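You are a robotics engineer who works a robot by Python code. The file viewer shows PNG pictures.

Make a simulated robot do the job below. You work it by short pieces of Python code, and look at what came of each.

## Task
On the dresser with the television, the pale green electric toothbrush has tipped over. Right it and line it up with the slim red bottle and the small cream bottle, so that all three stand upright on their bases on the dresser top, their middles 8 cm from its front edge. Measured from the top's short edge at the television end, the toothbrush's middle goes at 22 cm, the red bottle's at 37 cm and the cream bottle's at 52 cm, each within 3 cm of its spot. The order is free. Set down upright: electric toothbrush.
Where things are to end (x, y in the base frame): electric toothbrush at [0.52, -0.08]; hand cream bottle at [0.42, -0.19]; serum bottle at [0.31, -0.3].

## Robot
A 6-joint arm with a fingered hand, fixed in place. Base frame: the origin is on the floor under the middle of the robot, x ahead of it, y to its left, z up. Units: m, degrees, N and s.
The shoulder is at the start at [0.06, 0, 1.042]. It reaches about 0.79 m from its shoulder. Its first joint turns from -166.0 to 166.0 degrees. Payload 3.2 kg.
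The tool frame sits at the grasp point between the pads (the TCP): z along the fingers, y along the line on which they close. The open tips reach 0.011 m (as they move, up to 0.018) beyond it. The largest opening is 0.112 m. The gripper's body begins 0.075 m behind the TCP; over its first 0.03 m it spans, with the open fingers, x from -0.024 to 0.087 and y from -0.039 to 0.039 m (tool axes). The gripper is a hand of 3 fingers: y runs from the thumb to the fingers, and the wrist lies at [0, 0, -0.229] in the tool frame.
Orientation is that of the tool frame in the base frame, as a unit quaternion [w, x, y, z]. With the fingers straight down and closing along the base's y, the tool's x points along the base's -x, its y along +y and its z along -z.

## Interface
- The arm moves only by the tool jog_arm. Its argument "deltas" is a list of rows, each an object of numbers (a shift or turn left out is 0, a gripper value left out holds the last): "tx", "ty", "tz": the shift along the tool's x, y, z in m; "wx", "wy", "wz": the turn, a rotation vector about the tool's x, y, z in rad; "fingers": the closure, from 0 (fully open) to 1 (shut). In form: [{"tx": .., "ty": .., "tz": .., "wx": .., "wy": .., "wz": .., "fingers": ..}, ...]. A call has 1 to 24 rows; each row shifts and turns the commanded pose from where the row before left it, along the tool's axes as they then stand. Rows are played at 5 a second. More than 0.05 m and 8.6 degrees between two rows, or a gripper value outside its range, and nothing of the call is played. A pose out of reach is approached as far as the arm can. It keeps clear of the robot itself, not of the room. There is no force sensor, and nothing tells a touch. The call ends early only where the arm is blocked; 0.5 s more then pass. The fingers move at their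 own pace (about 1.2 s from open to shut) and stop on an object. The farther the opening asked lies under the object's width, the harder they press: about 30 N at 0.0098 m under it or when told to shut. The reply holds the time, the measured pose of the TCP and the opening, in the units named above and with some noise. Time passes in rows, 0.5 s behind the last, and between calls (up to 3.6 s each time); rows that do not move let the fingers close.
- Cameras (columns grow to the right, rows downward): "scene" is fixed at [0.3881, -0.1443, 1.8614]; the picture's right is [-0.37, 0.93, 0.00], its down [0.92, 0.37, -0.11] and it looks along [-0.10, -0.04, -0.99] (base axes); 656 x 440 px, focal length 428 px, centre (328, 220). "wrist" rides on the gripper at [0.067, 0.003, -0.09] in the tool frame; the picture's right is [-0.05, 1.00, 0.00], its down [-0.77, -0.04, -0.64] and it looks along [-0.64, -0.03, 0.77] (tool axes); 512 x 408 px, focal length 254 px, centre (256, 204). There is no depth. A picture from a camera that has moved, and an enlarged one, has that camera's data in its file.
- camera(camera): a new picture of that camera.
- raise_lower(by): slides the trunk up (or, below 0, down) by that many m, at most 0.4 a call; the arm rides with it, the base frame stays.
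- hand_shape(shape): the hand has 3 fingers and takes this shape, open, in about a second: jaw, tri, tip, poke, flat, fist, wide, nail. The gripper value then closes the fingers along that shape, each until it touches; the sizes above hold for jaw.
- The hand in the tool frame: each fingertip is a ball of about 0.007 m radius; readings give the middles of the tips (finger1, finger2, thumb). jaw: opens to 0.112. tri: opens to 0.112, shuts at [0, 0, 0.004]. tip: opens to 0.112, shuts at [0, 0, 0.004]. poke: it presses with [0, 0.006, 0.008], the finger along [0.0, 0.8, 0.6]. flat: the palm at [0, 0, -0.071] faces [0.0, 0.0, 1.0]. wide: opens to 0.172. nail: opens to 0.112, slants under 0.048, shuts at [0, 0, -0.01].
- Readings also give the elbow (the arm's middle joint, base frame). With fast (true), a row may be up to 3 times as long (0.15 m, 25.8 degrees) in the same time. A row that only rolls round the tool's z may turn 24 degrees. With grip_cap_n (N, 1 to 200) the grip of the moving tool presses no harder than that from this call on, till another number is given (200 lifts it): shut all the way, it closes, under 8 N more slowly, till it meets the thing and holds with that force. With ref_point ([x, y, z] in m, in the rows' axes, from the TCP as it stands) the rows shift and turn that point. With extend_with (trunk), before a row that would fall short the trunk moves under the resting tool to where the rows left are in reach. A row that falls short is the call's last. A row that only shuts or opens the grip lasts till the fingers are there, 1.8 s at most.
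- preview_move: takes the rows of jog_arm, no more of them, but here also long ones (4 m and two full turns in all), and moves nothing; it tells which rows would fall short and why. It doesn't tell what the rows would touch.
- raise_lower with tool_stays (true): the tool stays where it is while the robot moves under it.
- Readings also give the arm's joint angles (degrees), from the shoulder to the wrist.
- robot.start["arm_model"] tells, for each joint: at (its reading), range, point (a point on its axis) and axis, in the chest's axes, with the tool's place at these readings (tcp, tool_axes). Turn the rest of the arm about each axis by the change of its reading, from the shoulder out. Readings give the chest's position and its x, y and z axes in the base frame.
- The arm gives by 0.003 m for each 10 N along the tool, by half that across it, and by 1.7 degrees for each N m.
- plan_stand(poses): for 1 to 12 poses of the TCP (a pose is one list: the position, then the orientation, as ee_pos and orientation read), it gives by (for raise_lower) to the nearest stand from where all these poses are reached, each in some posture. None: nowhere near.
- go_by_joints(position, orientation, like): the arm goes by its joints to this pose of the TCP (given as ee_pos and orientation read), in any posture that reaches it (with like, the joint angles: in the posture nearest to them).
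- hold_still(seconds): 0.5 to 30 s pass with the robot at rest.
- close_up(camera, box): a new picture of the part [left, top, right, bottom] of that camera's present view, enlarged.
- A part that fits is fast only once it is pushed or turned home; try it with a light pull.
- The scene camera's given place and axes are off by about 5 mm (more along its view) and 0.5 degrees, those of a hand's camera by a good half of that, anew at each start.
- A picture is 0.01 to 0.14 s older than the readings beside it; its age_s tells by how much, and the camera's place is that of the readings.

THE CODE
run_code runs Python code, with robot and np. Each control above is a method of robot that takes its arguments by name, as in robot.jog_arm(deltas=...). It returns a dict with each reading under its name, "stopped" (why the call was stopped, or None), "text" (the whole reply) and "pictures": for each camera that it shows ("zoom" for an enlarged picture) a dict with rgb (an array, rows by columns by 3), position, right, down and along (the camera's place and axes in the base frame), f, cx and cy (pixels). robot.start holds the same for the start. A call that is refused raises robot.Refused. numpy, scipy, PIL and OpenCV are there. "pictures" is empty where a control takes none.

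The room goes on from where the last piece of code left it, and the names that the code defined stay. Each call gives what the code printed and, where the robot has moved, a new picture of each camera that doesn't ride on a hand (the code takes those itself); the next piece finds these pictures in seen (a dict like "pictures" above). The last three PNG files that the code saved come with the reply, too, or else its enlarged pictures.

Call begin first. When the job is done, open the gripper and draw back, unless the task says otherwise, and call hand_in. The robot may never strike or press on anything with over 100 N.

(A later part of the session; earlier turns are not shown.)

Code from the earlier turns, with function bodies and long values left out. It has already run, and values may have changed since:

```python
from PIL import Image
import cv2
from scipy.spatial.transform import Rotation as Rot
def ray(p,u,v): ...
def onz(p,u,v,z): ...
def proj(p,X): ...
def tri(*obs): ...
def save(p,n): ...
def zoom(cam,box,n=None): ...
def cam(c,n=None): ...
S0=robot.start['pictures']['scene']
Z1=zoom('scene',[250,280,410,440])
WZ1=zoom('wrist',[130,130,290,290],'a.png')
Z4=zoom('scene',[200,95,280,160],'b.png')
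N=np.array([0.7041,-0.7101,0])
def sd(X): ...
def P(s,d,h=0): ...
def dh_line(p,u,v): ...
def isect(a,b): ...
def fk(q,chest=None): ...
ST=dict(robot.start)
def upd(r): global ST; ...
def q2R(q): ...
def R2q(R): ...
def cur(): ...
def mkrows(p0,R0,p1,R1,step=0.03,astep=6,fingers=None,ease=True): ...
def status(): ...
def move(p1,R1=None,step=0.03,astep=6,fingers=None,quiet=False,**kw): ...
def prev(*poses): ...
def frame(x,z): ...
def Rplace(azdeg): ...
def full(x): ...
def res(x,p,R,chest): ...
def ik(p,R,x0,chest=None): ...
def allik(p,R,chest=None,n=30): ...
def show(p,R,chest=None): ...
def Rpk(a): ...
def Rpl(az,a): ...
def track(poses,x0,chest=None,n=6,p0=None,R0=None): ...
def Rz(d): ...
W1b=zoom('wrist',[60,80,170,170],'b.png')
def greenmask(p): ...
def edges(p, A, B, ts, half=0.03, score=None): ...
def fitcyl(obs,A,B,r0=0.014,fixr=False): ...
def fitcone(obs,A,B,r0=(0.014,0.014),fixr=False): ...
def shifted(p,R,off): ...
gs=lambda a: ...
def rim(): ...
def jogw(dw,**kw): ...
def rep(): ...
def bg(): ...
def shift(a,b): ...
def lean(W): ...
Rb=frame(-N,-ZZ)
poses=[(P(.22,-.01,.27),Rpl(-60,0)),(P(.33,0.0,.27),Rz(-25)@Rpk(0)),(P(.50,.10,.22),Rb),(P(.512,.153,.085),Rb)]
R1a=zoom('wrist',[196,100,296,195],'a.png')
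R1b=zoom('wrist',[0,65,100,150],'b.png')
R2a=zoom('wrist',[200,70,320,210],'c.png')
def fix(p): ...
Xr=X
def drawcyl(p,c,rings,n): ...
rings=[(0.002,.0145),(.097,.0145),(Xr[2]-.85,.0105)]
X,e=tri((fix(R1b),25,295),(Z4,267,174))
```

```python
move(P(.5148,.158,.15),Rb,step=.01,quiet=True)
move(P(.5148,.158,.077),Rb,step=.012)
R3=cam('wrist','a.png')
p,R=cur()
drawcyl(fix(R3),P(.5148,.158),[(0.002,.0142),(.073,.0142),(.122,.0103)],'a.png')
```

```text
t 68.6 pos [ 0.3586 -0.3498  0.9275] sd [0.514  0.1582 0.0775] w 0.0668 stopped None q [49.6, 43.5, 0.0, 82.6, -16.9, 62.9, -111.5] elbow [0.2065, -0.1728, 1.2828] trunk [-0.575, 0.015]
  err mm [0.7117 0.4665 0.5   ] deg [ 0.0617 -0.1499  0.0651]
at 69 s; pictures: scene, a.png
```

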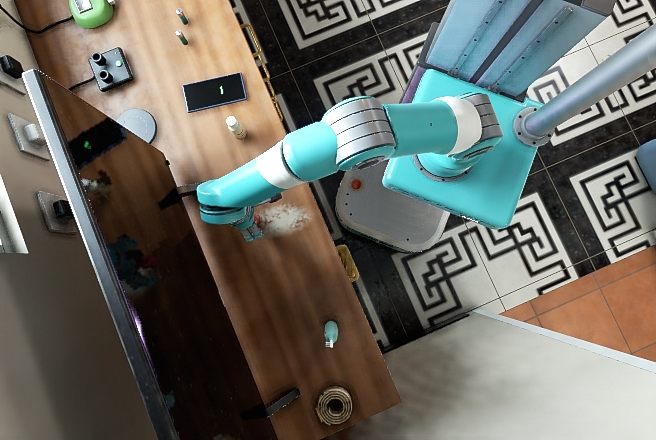

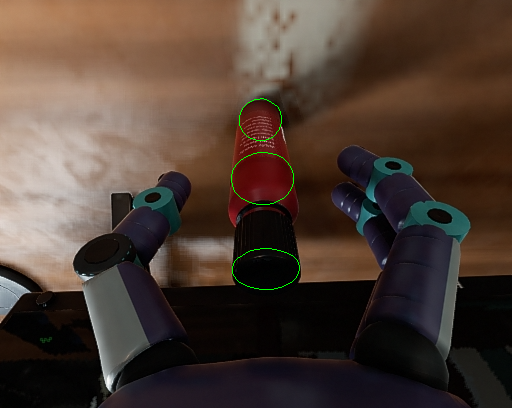

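```python
upd(robot.jog_arm(deltas=[dict(fingers=f) for f in (0.5,0.58,0.64,0.69,0.73,0.77,0.81,0.85)],grip_cap_n=12))
upd(robot.jog_arm(deltas=[dict(fingers=1.0),{}],grip_cap_n=12));status();print(ST['fingertips'])
R4=cam('wrist','a.png');pg,Rg=cur()
move(pg+[0,0,.03],Rb,step=.006)
R5=cam('wrist','b.png');print(ST['fingertips'])
```

```text
t 72.9 pos [ 0.3585 -0.3498  0.9279] sd [0.514  0.1581 0.0779] w 0.0222 stopped None q [49.6, 43.5, 0.0, 82.6, -16.9, 63.0, -111.5] elbow [0.2079, -0.1721, 1.2842] trunk [-0.575, 0.015]
[[0.01, 0.0179, 0.0036], [-0.0099, 0.0166, 0.0039], [-0.0005, -0.0173, 0.0029]]
t 75.0 pos [ 0.3583 -0.3504  0.9581] sd [0.5146 0.1584 0.1081] w 0.0219 stopped None q [49.6, 40.7, 0.0, 80.8, -18.7, 68.6, -113.3] elbow [0.2029, -0.1668, 1.2961] trunk [-0.575, 0.015]
  err mm [-0.2 -0.6  0.2] deg [ 0.0617 -0.1499  0.0651]
[[0.01, 0.0179, 0.0036], [-0.0099, 0.0166, 0.0039], [-0.0005, -0.0173, 0.0029]]
at 75 s; pictures: scene, a.png, b.png
```

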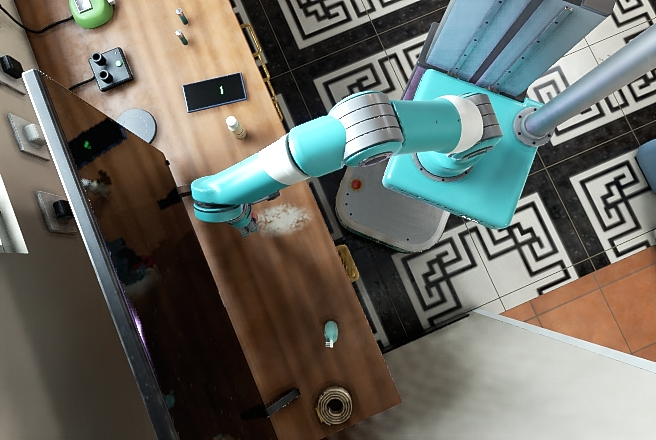

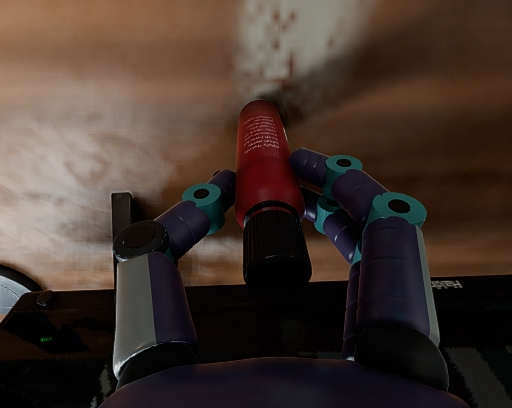

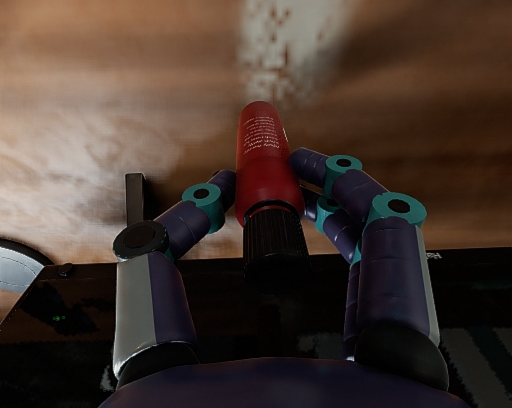

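```python
T2=P(.361,.086,0);print(T2)
move(T2+[0,0,.108],Rb,step=.015)
R6=cam('wrist','b.png')
R6a=zoom('wrist',[190,90,340,300])
a=np.clip((R6a['rgb']/255.)**.6*255,0,255).astype(np.uint8)
Image.fromarray(cv2.resize(a,None,fx=2,fy=2,interpolation=cv2.INTER_CUBIC)).save('a.png')
```

```text
[ 0.4164 -0.1908  0.85  ]
t 78.3 pos [ 0.4166 -0.1914  0.9571] sd [0.3613 0.0865 0.1071] w 0.0219 stopped None q [28.1, 31.0, 0.0, 98.8, -15.6, 58.5, -88.6] elbow [0.2208, -0.0844, 1.328] trunk [-0.575, 0.015]
  err mm [ 0.1935 -0.5513 -0.9   ] deg [-0.0441 -0.1058  0.0651]
at 78 s; pictures: scene, b.png, a.png
```

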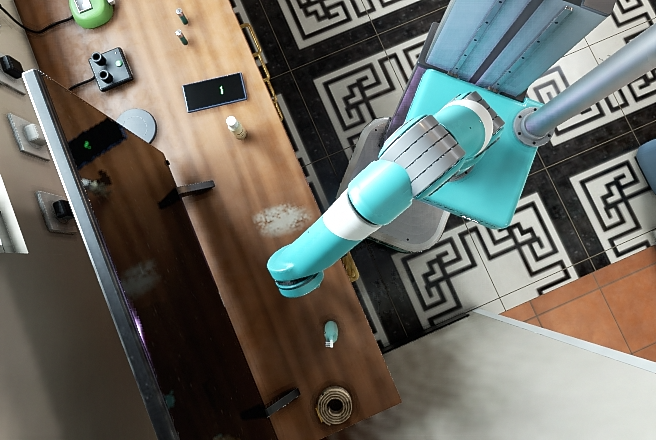

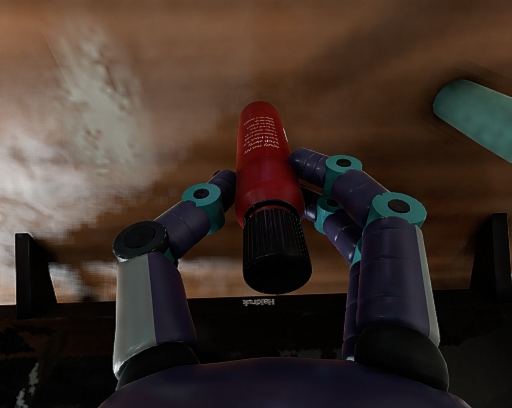

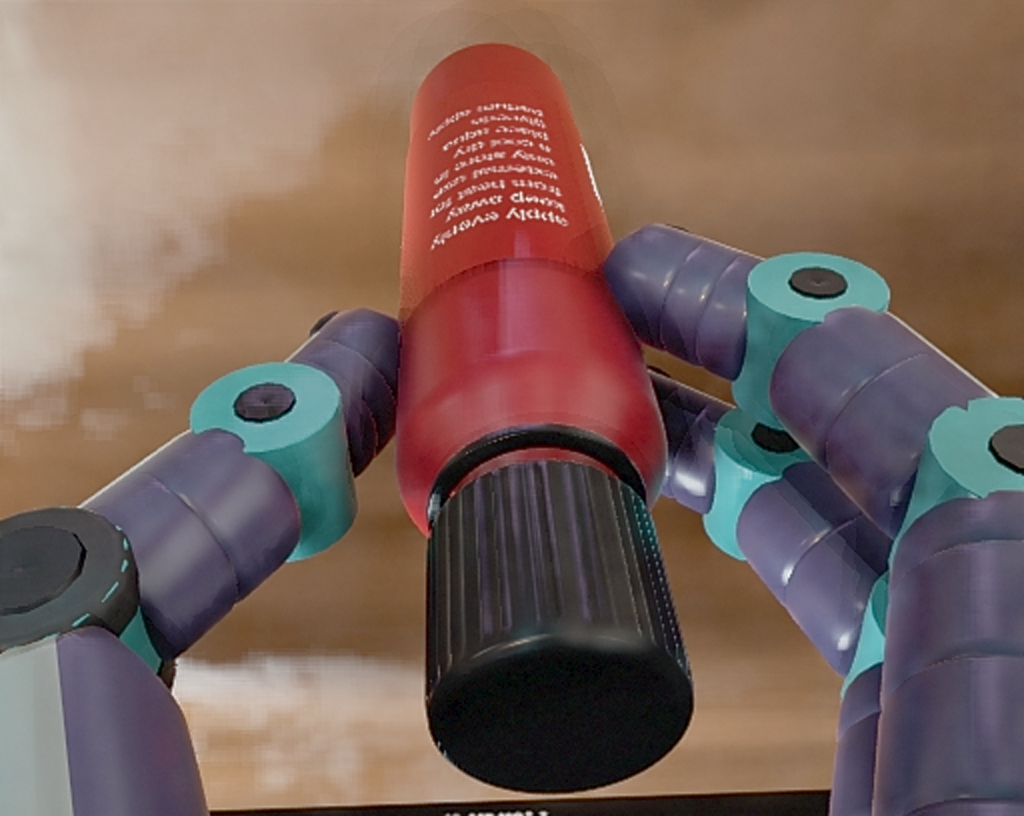

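```python
def toolpt(pic,u,v,z,p,R):
    o,d=ray(fix(pic),u,v);o=R.T@(o-p);d=R.T@d;return o+d*(z-o[2])/d[2]
p,R=cur()
c1=toolpt(R6a,563/2,791/2,-.0445+.001,p,R);b1=toolpt(R6a,492/2,43/2,.0755,p,R)
cc=toolpt(R6a,561/2,714/2,-.0445+.001,p,R)
print('now cap far rim',c1,'cap c',cc,'base near rim',b1)
Image.fromarray(cv2.resize(np.clip((R3['rgb'][80:310,180:350]/255.)**.6*255,0,255).astype(np.uint8),None,fx=4,fy=4,interpolation=cv2.INTER_CUBIC)).save('a.png')
Image.fromarray(cv2.resize(np.clip((R6['rgb'][80:310,180:350]/255.)**.6*255,0,255).astype(np.uint8),None,fx=4,fy=4,interpolation=cv2.INTER_CUBIC)).save('b.png')
```

```text
now cap far rim [-0.0144  0.0049 -0.0435] cap c [-0.0027  0.0046 -0.0435] base near rim [0.014  0.0008 0.0755]
at 78 s; pictures: a.png, b.png
```

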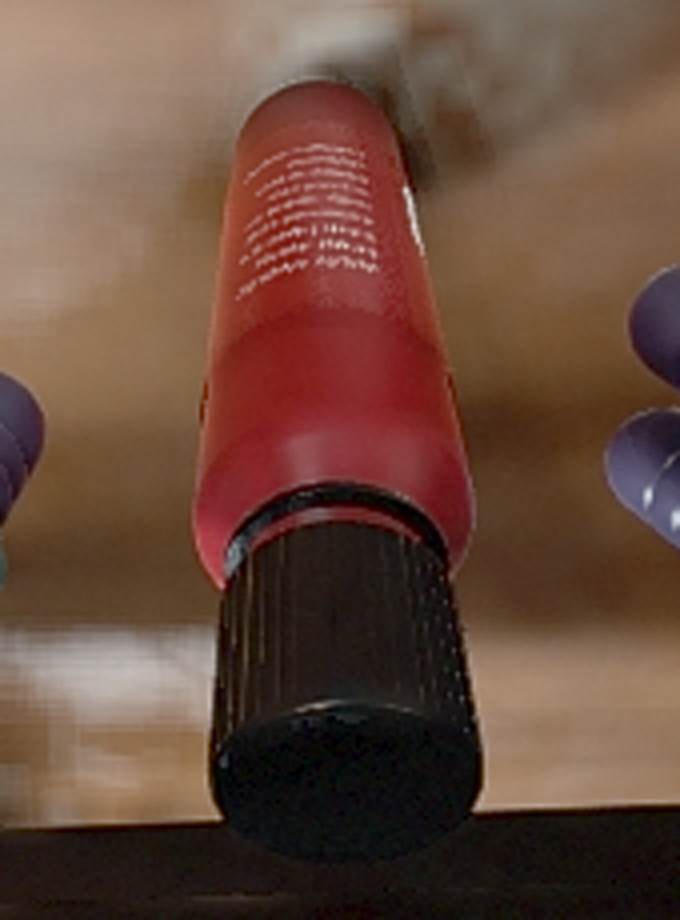

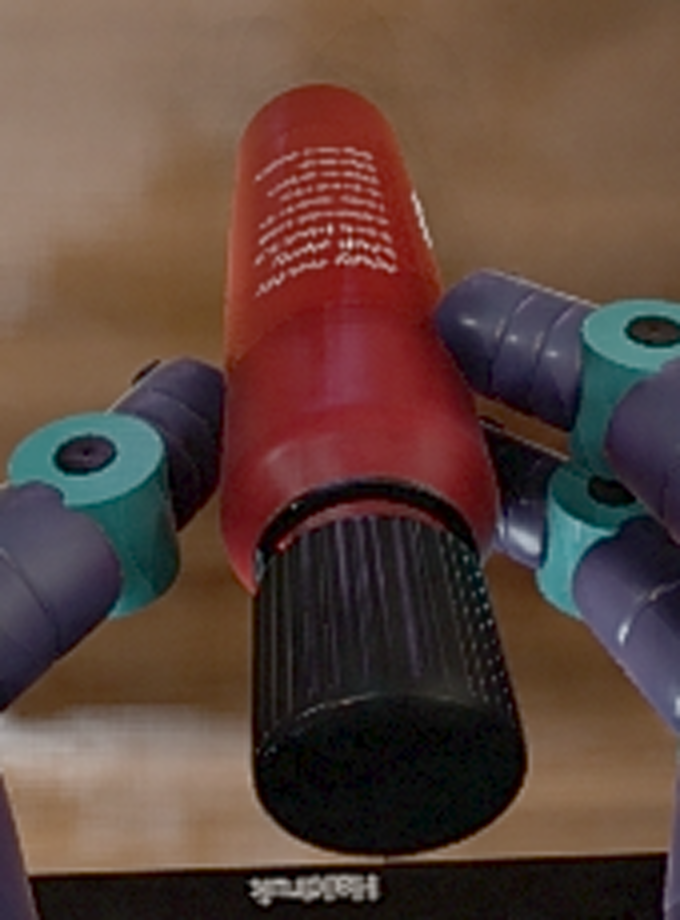

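```python
def Qalign(a):
    a=np.array(a,float);a/=np.linalg.norm(a);b=np.array([0,0,-1.]);v=np.cross(a,b)
    return Rot.from_rotvec(v/np.linalg.norm(v)*np.arccos(a@b)).as_matrix()
Rr=Rb@Qalign([.015,.025,-1])
print(Rr@np.array([.015,.025,-1]))
move(T2+[0,0,.088],Rr,step=.006)
def baseedge():
    z=zoom('wrist',[215,80,305,150]);a=z['rgb'].astype(float);m=np.clip((a[...,0]/(a[...,1]+3)-2.0)/0.6,0,1)
    return z,408-m[:,230:290].sum(0).mean()
z,e=baseedge();print(e)
for i in range(6):
    h=cur()[0][2]-.85
    d=min(.004,h-.0765)
    if d<.0006:break
    jogw([0,0,-d]);z,e=baseedge();print(cur()[0],e)
save(z,'a.png');cam('wrist','b.png');
```

```text
[0.     0.     1.0004]
t 80.0 pos [ 0.4164 -0.1899  0.9397] sd [0.3603 0.0853 0.0897] w 0.0219 stopped None q [29.0, 33.1, 0.0, 99.8, -12.7, 55.4, -89.5] elbow [0.2274, -0.0934, 1.3218] trunk [-0.575, 0.015]
  err mm [-0.0065  0.9487  1.7   ] deg [-0.3039 -0.0071 -0.2976]
168.8843675735146
[ 0.4155 -0.191   0.9341] 168.20456462221168
[ 0.4159 -0.1899  0.9323] 163.27435808406506
[ 0.415  -0.189   0.9288] 160.19890818509126
[ 0.4154 -0.1895  0.927 ] 163.47944819340782
at 82 s; pictures: scene, a.png, b.png
```

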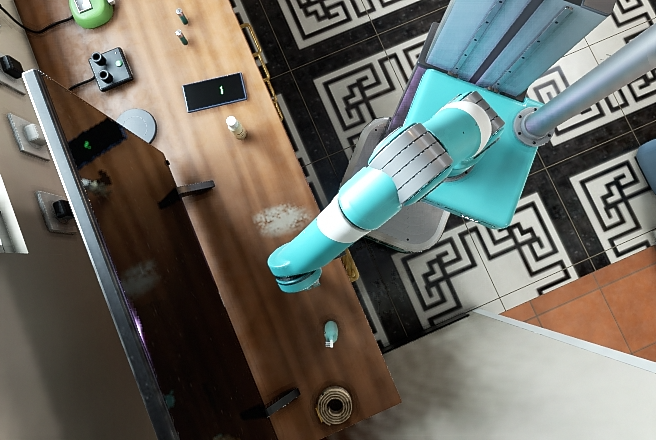

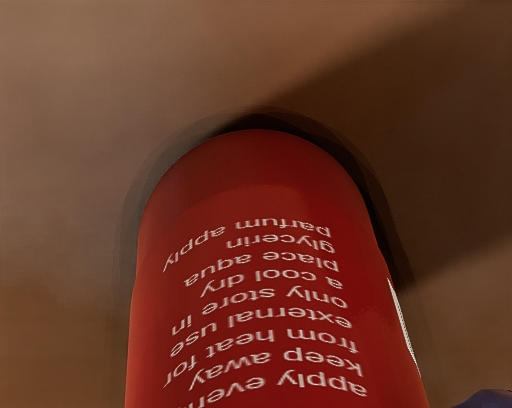

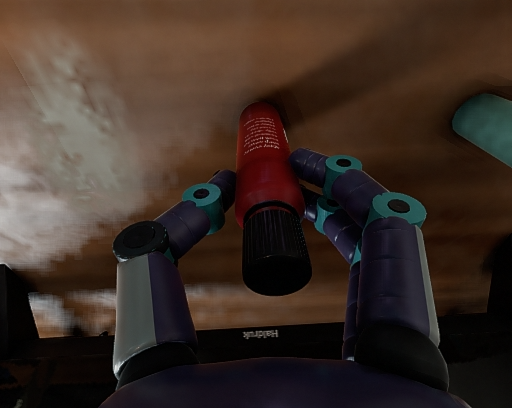

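```python
upd(robot.jog_arm(deltas=[dict(fingers=f) for f in (0.85,0.81,0.77,0.73,0.69,0.65,0.6,0.55,0.48,0.4)]+[{},{}]));status()
R7=cam('wrist','a.png')
```

```text
t 86.5 pos [ 0.4155 -0.1906  0.926 ] sd [0.3615 0.0852 0.076 ] w 0.0664 stopped None q [29.0, 34.7, 0.0, 100.6, -11.8, 52.5, -88.8] elbow [0.2322, -0.0963, 1.3167] trunk [-0.575, 0.015]
at 87 s; pictures: scene, a.png
```

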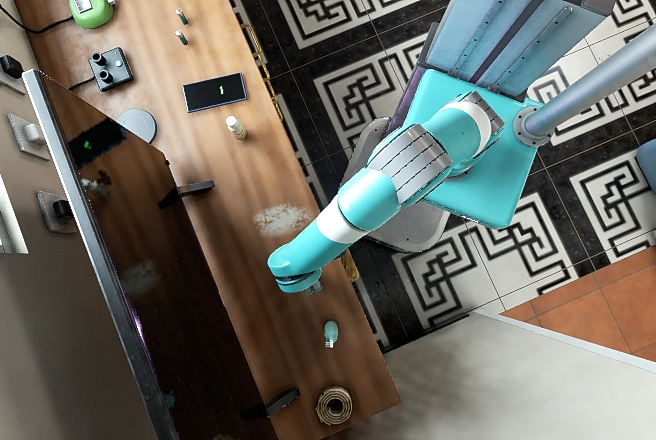

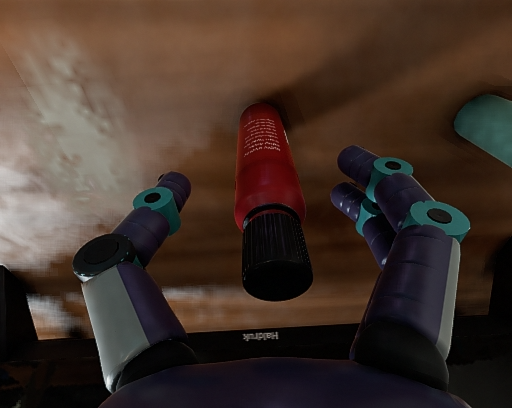

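```python
p,R=cur()
move(p+[0,0,.10],Rb,step=.015)
prev((P(.66,.08,.18),Rb),(P(.725,.11,.14),Rb),(P(.725,.11,.06),Rb))
move(P(.66,.08,.18),Rb,step=.025)
K1=cam('wrist')
u,v=proj(K1,P(.725,.11,.06));K1a=zoom('wrist',[int(u-65),int(v-55),int(u+65),int(v+55)],'a.png')
move(P(.725,.11,.14),Rb,step=.015)
K2=cam('wrist','c.png')
u,v=proj(K2,P(.725,.11,.06));K2a=zoom('wrist',[int(u-70),int(v-60),int(u+70),int(v+70)],'b.png')
```

```text
t 89.1 pos [ 0.417  -0.1912  1.0253] sd [0.3608 0.0867 0.1753] w 0.0664 stopped None q [28.2, 25.4, 0.0, 92.3, -20.3, 73.4, -93.2] elbow [0.2003, -0.0719, 1.3439] trunk [-0.575, 0.015]
  err mm [ 1.5 -0.6 -0.7] deg [ 0.1058 -0.0441 -0.2964]
4 every row is in reach
fingertips at the last pose, as now bent (base frame): [[0.196, -0.429, 0.906], [0.21, -0.443, 0.906], [0.146, -0.494, 0.907]]
t 92.5 pos [ 0.2002 -0.3975  1.0286] sd [0.66   0.0805 0.1786] w 0.0664 stopped None q [70.6, 28.4, 0.0, 86.4, -21.9, 77.2, -137.4] elbow [0.1154, -0.1601, 1.337] trunk [-0.575, 0.015]
  err mm [ 0.338 -0.386 -1.4  ] deg [0.0882 0.2116 0.3207]
t 94.7 pos [ 0.1739 -0.4626  0.9917] sd [0.7245 0.1082 0.1417] w 0.0664 stopped None q [76.1, 41.9, 0.0, 70.8, -22.6, 79.5, -143.2] elbow [0.1136, -0.2198, 1.2901] trunk [-0.575, 0.015]
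  err mm [-0.9285  1.5835  1.7   ] deg [-0.1499 -0.0617 -0.1907]
at 95 s; pictures: scene, a.png, c.png, b.png
```

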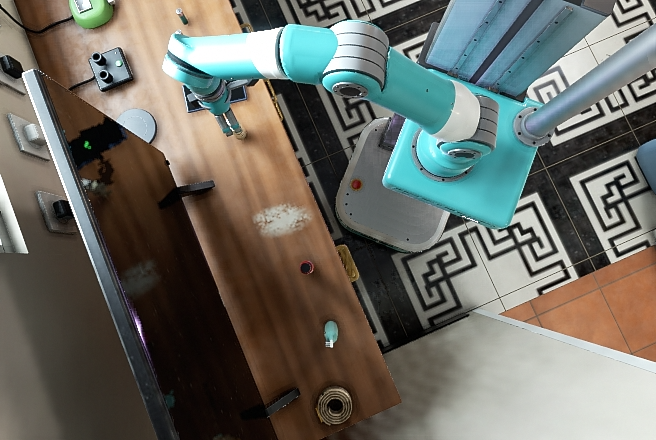

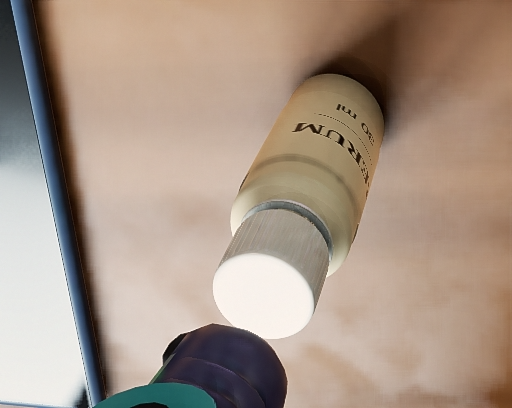

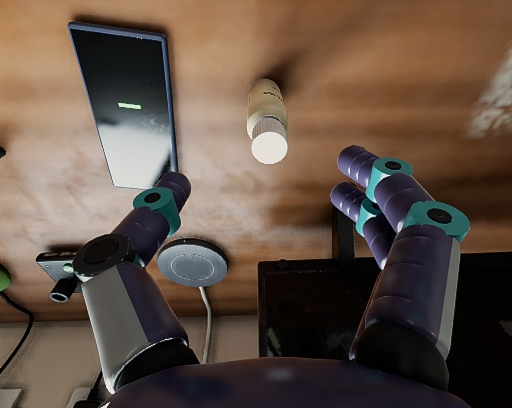

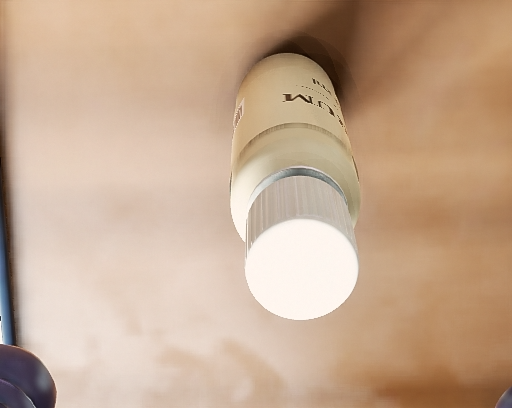

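```python
Xc,e=tri((fix(K1a),263,295),(fix(K2a),301.5,269));print(Xc,sd(Xc),e)
X,e=tri((fix(K1a),263,295),(fix(K2a),301.5,269),(fix(R1b),25,295));print(X,sd(X),e)
rings=[(0.002,.015),(.06,.015),(Xc[2]-.85,.0105)]
drawcyl(fix(K1a),Xc,rings,'a.png');drawcyl(fix(K2a),Xc,rings,'b.png');drawcyl(fix(R1b),Xc,rings,'c.png')
```

```text
[ 0.1792 -0.4613  0.9477] [0.7199 0.1111 0.0977] [array([-1. , -4.5]), array([0.8, 5.1])]
[ 0.1795 -0.4617  0.9471] [0.72   0.1115 0.0971] [array([-0.3, -4.3]), array([0.2, 5.6]), array([-0.3, -0.8])]
at 95 s; pictures: a.png, b.png, c.png
```

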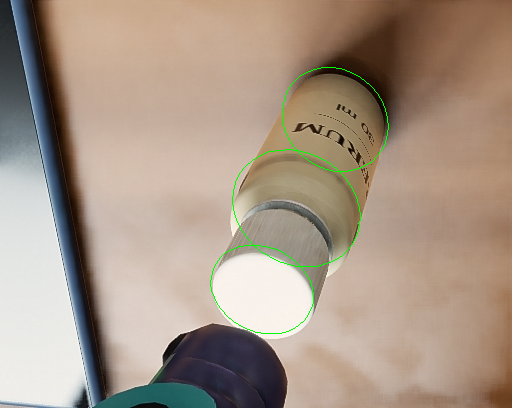

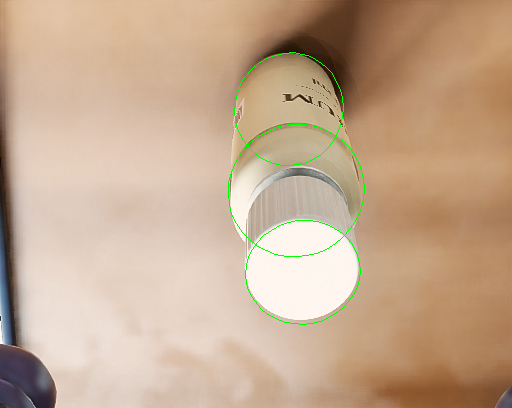

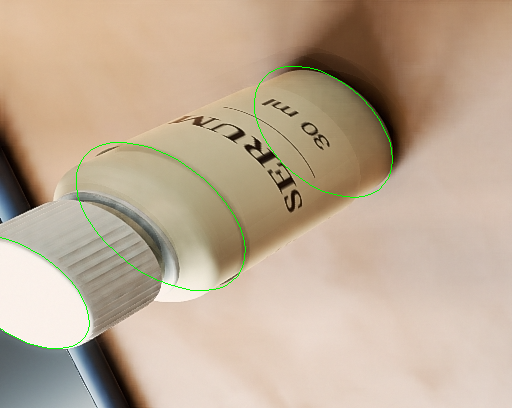

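```python
move(P(.7215,.1115,.125),Rb,step=.008,quiet=True)
move(P(.7215,.1115,.055),Rb,step=.012)
K3=cam('wrist');K3a=zoom('wrist',[170,90,360,300],'b.png');p3,R3_=cur()
drawcyl(fix(K3),P(.72,.1115),[(0.002,.014),(.051,.014),(.097,.0103)],'a.png')
```

```text
t 98.5 pos [ 0.1765 -0.4601  0.9048] sd [0.7209 0.1083 0.0548] w 0.0664 stopped None q [75.7, 49.0, 0.0, 77.0, -17.2, 63.5, -137.7] elbow [0.124, -0.2354, 1.2589] trunk [-0.575, 0.015]
  err mm [-1.87    2.6843 -0.2   ] deg [0.1498 0.0617 0.2149]
at 98 s; pictures: scene, b.png, a.png
```

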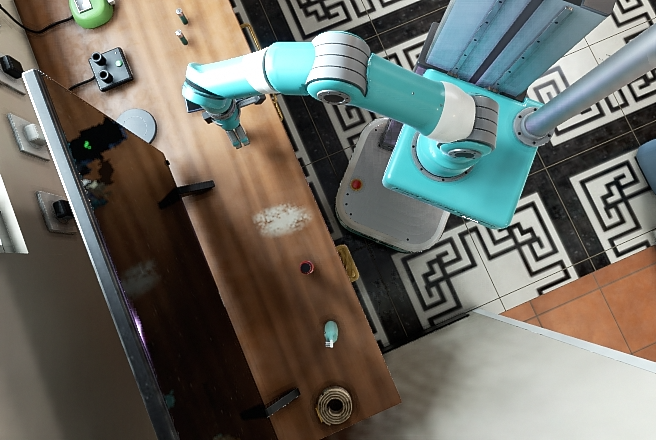

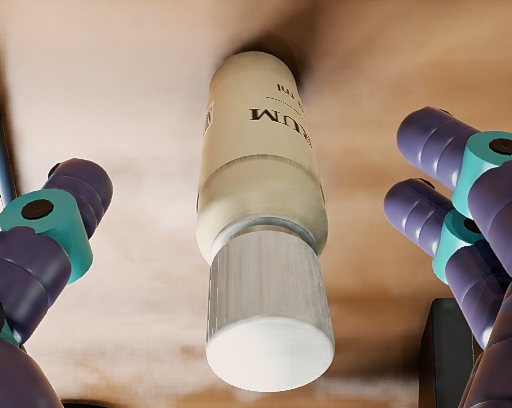

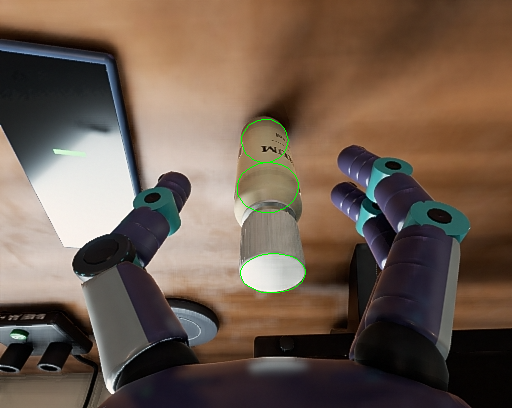

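```python
jogw(N*0.0023);upd(robot.hold_still(seconds=0.5));status()
K4a=zoom('wrist',[170,90,360,300],'a.png');p4,R4_=cur()
upd(robot.jog_arm(deltas=[dict(fingers=f) for f in (0.5,0.58,0.64,0.69,0.73,0.77,0.81,0.85)],grip_cap_n=12))
upd(robot.jog_arm(deltas=[dict(fingers=1.0),{}],grip_cap_n=12));status();print(ST['fingertips'])
pg,Rg=cur()
move(pg+[0,0,.03],Rb,step=.006)
K5a=zoom('wrist',[170,90,360,300],'b.png');print(ST['fingertips'])
```

```text
t 99.7 pos [ 0.1783 -0.4639  0.9049] sd [0.7223 0.1122 0.0549] w 0.0664 stopped None q [75.6, 49.5, 0.0, 76.1, -17.4, 64.0, -137.8] elbow [0.1248, -0.2386, 1.2608] trunk [-0.575, 0.015]
t 104.1 pos [ 0.1782 -0.4639  0.9048] sd [0.7224 0.1122 0.0548] w 0.0227 stopped None q [75.6, 49.5, 0.0, 76.1, -17.4, 64.0, -137.7] elbow [0.1248, -0.2386, 1.2608] trunk [-0.575, 0.015]
[[0.0093, 0.0184, 0.0048], [-0.0098, 0.0151, 0.003], [-0.0002, -0.017, 0.0031]]
t 106.2 pos [ 0.179  -0.464   0.9362] sd [0.7219 0.1128 0.0862] w 0.0226 stopped None q [75.6, 46.5, 0.0, 74.7, -19.1, 69.3, -139.5] elbow [0.1164, -0.2303, 1.272] trunk [-0.575, 0.015]
  err mm [ 0.8 -0.1  1.4] deg [0.1498 0.0617 0.2149]
[[0.0093, 0.0184, 0.0048], [-0.0098, 0.0151, 0.003], [-0.0002, -0.017, 0.0031]]
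at 106 s; pictures: scene, a.png, b.png
```

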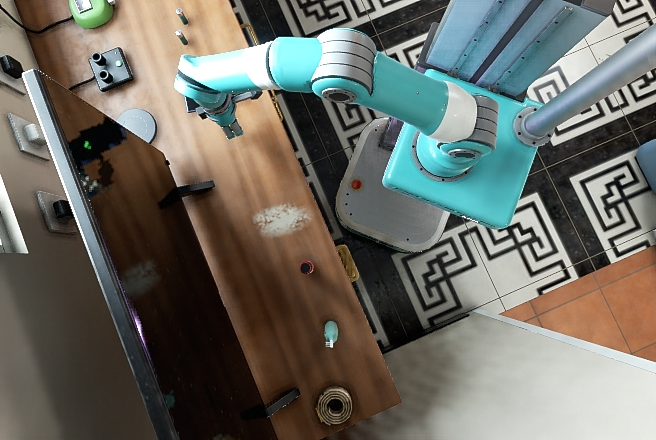

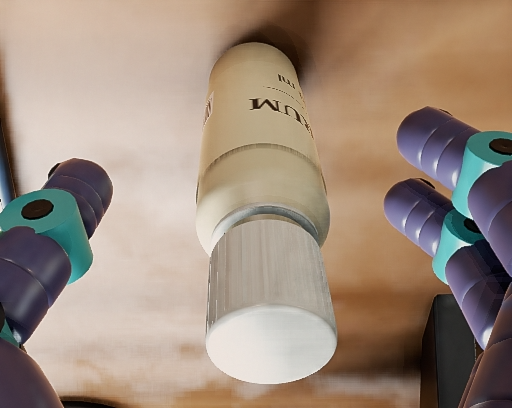

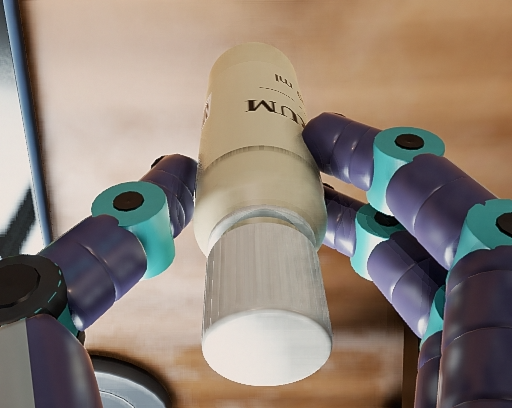

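```python
T3=P(.513,.087,0);print(T3)
move(T3+[0,0,.085],Rb,step=.018)
K6a=zoom('wrist',[170,90,360,300],'a.png')
move(T3+[0,0,.064],Rb,step=.006)
K7a=zoom('wrist',[170,90,360,300],'b.png');cam('wrist','c.png');
```

```text
[ 0.3092 -0.2986  0.85  ]
t 109.6 pos [ 0.3097 -0.2975  0.9344] sd [0.5119 0.0866 0.0844] w 0.0226 stopped None q [50.2, 31.5, 0.0, 104.4, -13.6, 51.6, -108.6] elbow [0.1776, -0.1403, 1.3263] trunk [-0.575, 0.015]
  err mm [ 0.5246  1.082  -0.6   ] deg [0.1498 0.0617 0.2149]
t 111.5 pos [ 0.3085 -0.2997  0.9137] sd [0.5143 0.0873 0.0637] w 0.0215 stopped None q [50.2, 34.0, 0.0, 105.3, -12.5, 47.3, -107.0] elbow [0.1825, -0.1468, 1.3186] trunk [-0.575, 0.015]
  err mm [-0.6754 -1.118  -0.3   ] deg [ 0.      0.     -0.0407]
at 111 s; pictures: scene, a.png, b.png, c.png
```

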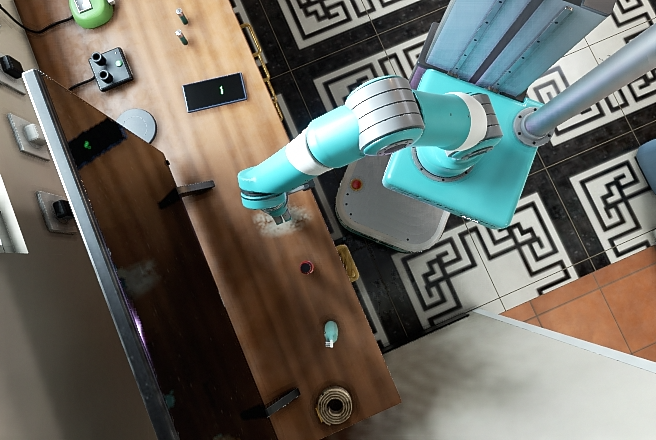

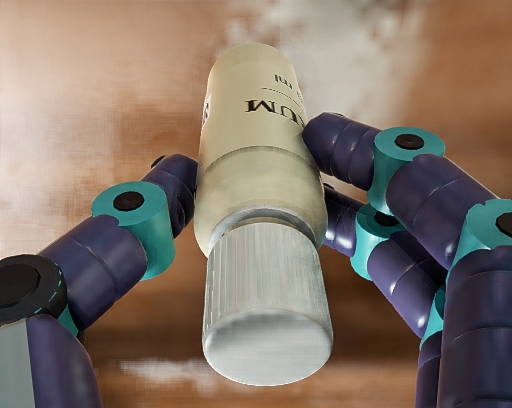

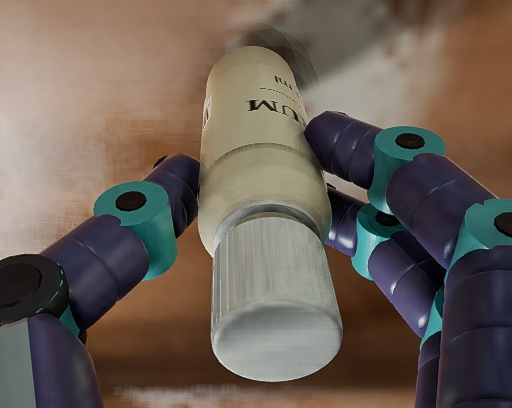

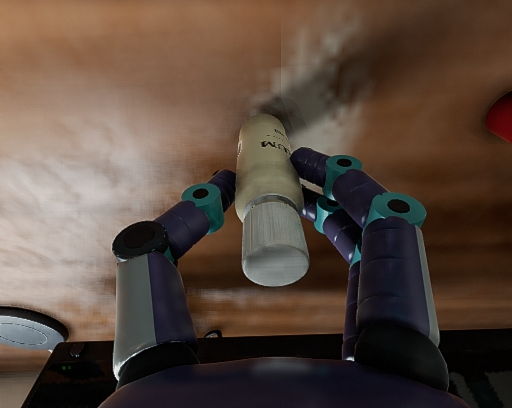

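```python
Rc=Rb@Qalign([.018,.017,-1])
move(T3+[0,0,.060],Rc,step=.003)
for i in range(5):
    h=cur()[0][2]-.85
    d=min(.003,h-.0535)
    if d<.0007:break
    jogw([0,0,-d]);print(cur()[0])
K8a=zoom('wrist',[170,90,360,300],'a.png');zoom('wrist',[220,90,320,170],'b.png');
```

```text
t 112.4 pos [ 0.3101 -0.2987  0.9102] sd [0.5124 0.0877 0.0602] w 0.0215 stopped None q [50.5, 35.0, 0.0, 104.4, -11.4, 48.4, -108.7] elbow [0.1841, -0.151, 1.317] trunk [-0.575, 0.015]
  err mm [ 0.9246 -0.118   0.2   ] deg [-0.1838 -0.0485 -0.2969]
[ 0.3102 -0.2985  0.9074]
[ 0.3096 -0.2994  0.9043]
[ 0.3093 -0.2981  0.9058]
[ 0.3092 -0.2985  0.9053]
[ 0.3103 -0.2974  0.904 ]
at 116 s; pictures: scene, a.png, b.png
```

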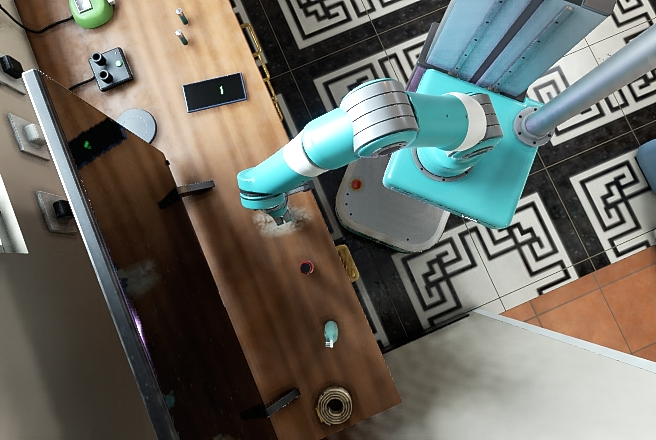

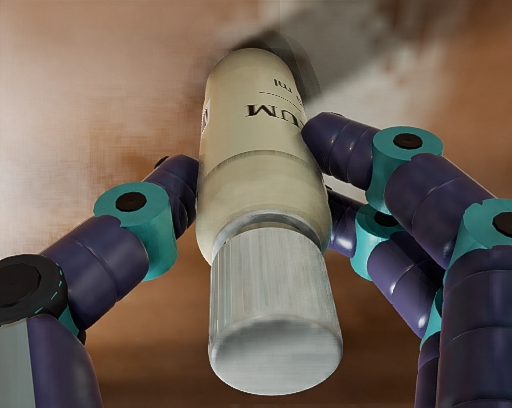

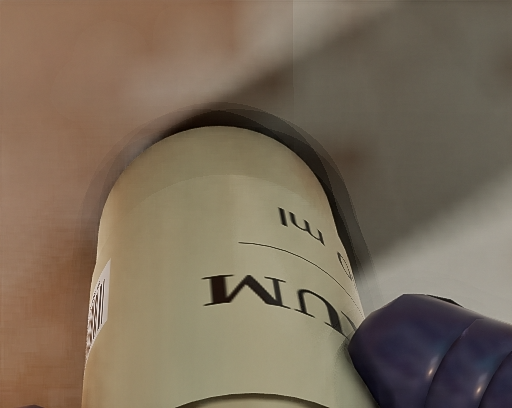

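```python
jogw([0,0,.002])
upd(robot.jog_arm(deltas=[dict(fingers=f) for f in (0.85,0.81,0.77,0.73,0.69,0.65,0.6,0.55,0.48,0.4)]+[{},{}]));status()
cam('wrist','a.png')
p,R=cur()
move(p+[0,0,.11],Rb,step=.015)
F1=cam('wrist','b.png')
```

```text
t 120.3 pos [ 0.3106 -0.2984  0.9007] sd [0.5119 0.0879 0.0507] w 0.0661 stopped None q [50.5, 36.1, 0.0, 104.7, -10.9, 46.7, -108.2] elbow [0.187, -0.1557, 1.3081] trunk [-0.575, 0.015]
t 122.8 pos [ 0.3097 -0.2987  1.0114] sd [0.5127 0.0875 0.1614] w 0.0661 stopped None q [50.1, 23.6, 0.0, 98.5, -18.5, 67.8, -113.2] elbow [0.1551, -0.1171, 1.351] trunk [-0.575, 0.015]
  err mm [-0.9 -0.3  0.7] deg [ 0.      0.     -0.2964]
at 123 s; pictures: scene, a.png, b.png
```

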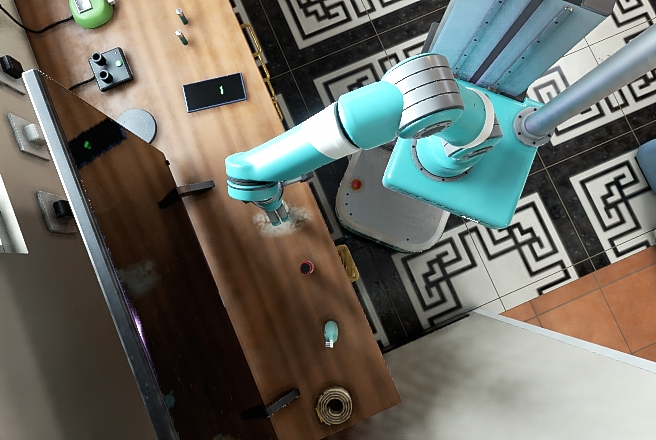

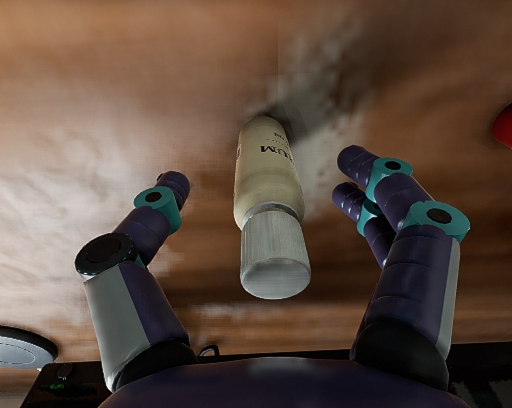

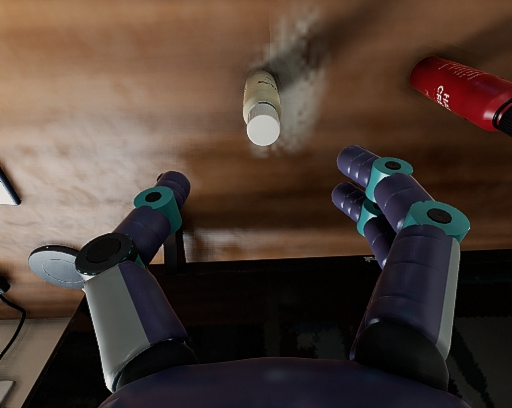

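```python
prev((P(.52,.02,.30),Rb),(P(.62,-.09,.32),Rb))
move(P(.52,.02,.30),Rb,step=.025,fingers=0.0)
move(P(.62,-.09,.32),Rb,step=.025)
upd(robot.hold_still(seconds=3))
F2=cam('wrist','a.png')
SF=zoom('scene',[230,190,420,440],'b.png')
SF2=zoom('scene',[255,200,375,355],'c.png')
```

```text
2 every row is in reach
fingertips at the last pose, as now bent (base frame): [[0.13, -0.213, 1.166], [0.144, -0.227, 1.166], [0.079, -0.278, 1.166]]
t 125.3 pos [ 0.2566 -0.256   1.1491] sd [0.5204 0.0197 0.2991] w 0.1121 stopped None q [52.3, 4.7, 0.0, 93.9, -29.5, 97.3, -126.8] elbow [0.0934, -0.0446, 1.3843] trunk [-0.575, 0.015]
  err mm [-0.43  -0.066 -0.9  ] deg [-0.1321 -0.3171  0.1091]
t 127.5 pos [ 0.1087 -0.246   1.1716] sd [ 0.6183 -0.0915  0.3216] w 0.1121 stopped None q [78.6, -8.6, 0.0, 103.6, -32.2, 102.8, -155.6] elbow [0.0563, 0.0118, 1.3902] trunk [-0.575, 0.015]
  err mm [0.131 2.233 1.6  ] deg [0.1939 0.1674 0.2149]
at 131 s; pictures: scene, a.png, b.png, c.png
```

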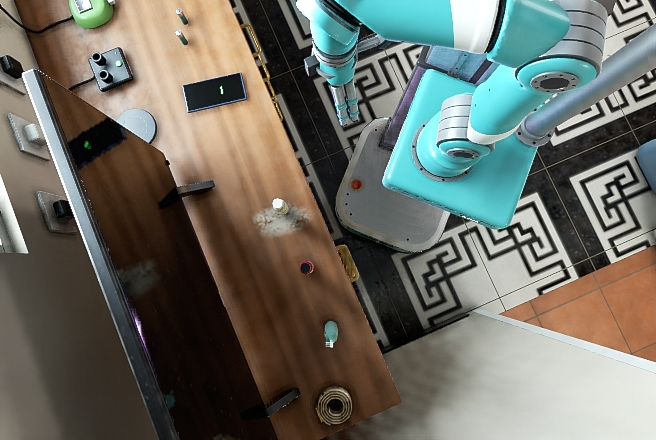

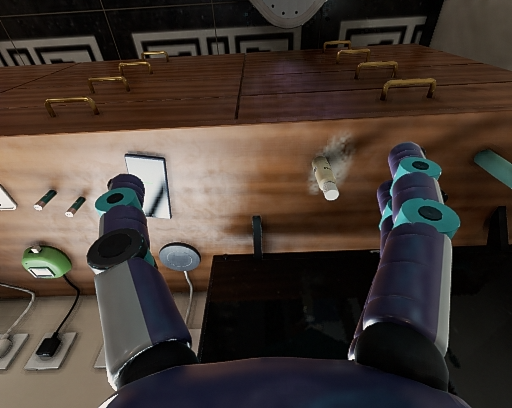

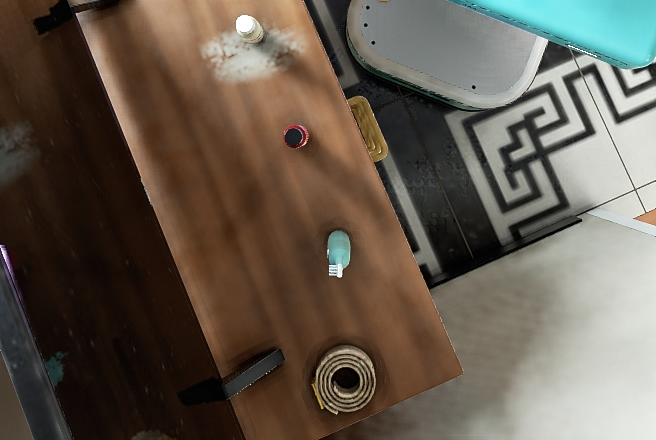

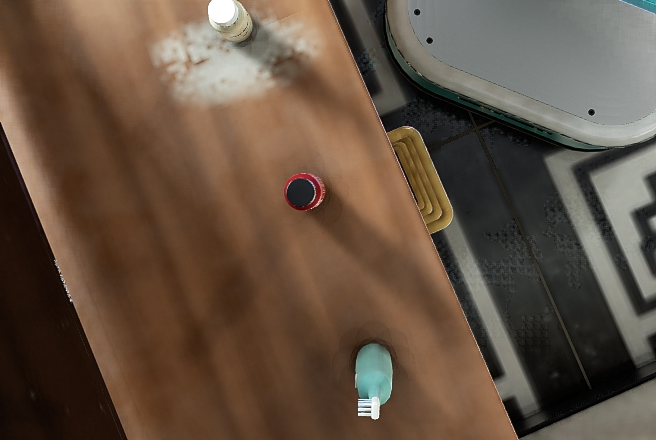

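```python
print('corner',sd(onz(SF,463,373,.85)))
for n,(u,v,h) in dict(brush=(374,361,0.0),red=(301,193,.122),cream=(223,11,.097)).items():
    X=onz(SF2,u,v,.85+h);print(n,'s,d cm',(sd(X)[:2]*100).round(1),'xy',X[:2].round(3))
print('belt now',onz(SF,346,378,.88),'before',onz(Z1,342,345,.88))
a=seen['scene']['rgb'].astype(int);d=np.abs(a-S0['rgb'].astype(int)).max(2)
Image.fromarray(np.clip(d*3,0,255).astype(np.uint8)).save('a.png')
```

```text
corner [ 0.0004 -0.0003 -0.    ]
brush s,d cm [21.6  8.1] xy [ 0.516 -0.086]
red s,d cm [36.3  7.7] xy [ 0.409 -0.186]
cream s,d cm [51.4  8. ] xy [ 0.303 -0.294]
belt now [ 0.6646 -0.0178  0.88  ] before [ 0.666  -0.0175  0.88  ]
at 131 s; pictures: a.png
```

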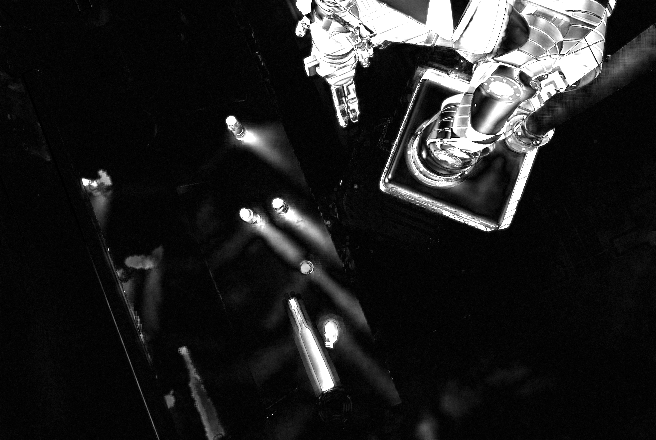

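Request:
hand_in()

```text
Handed in.
```

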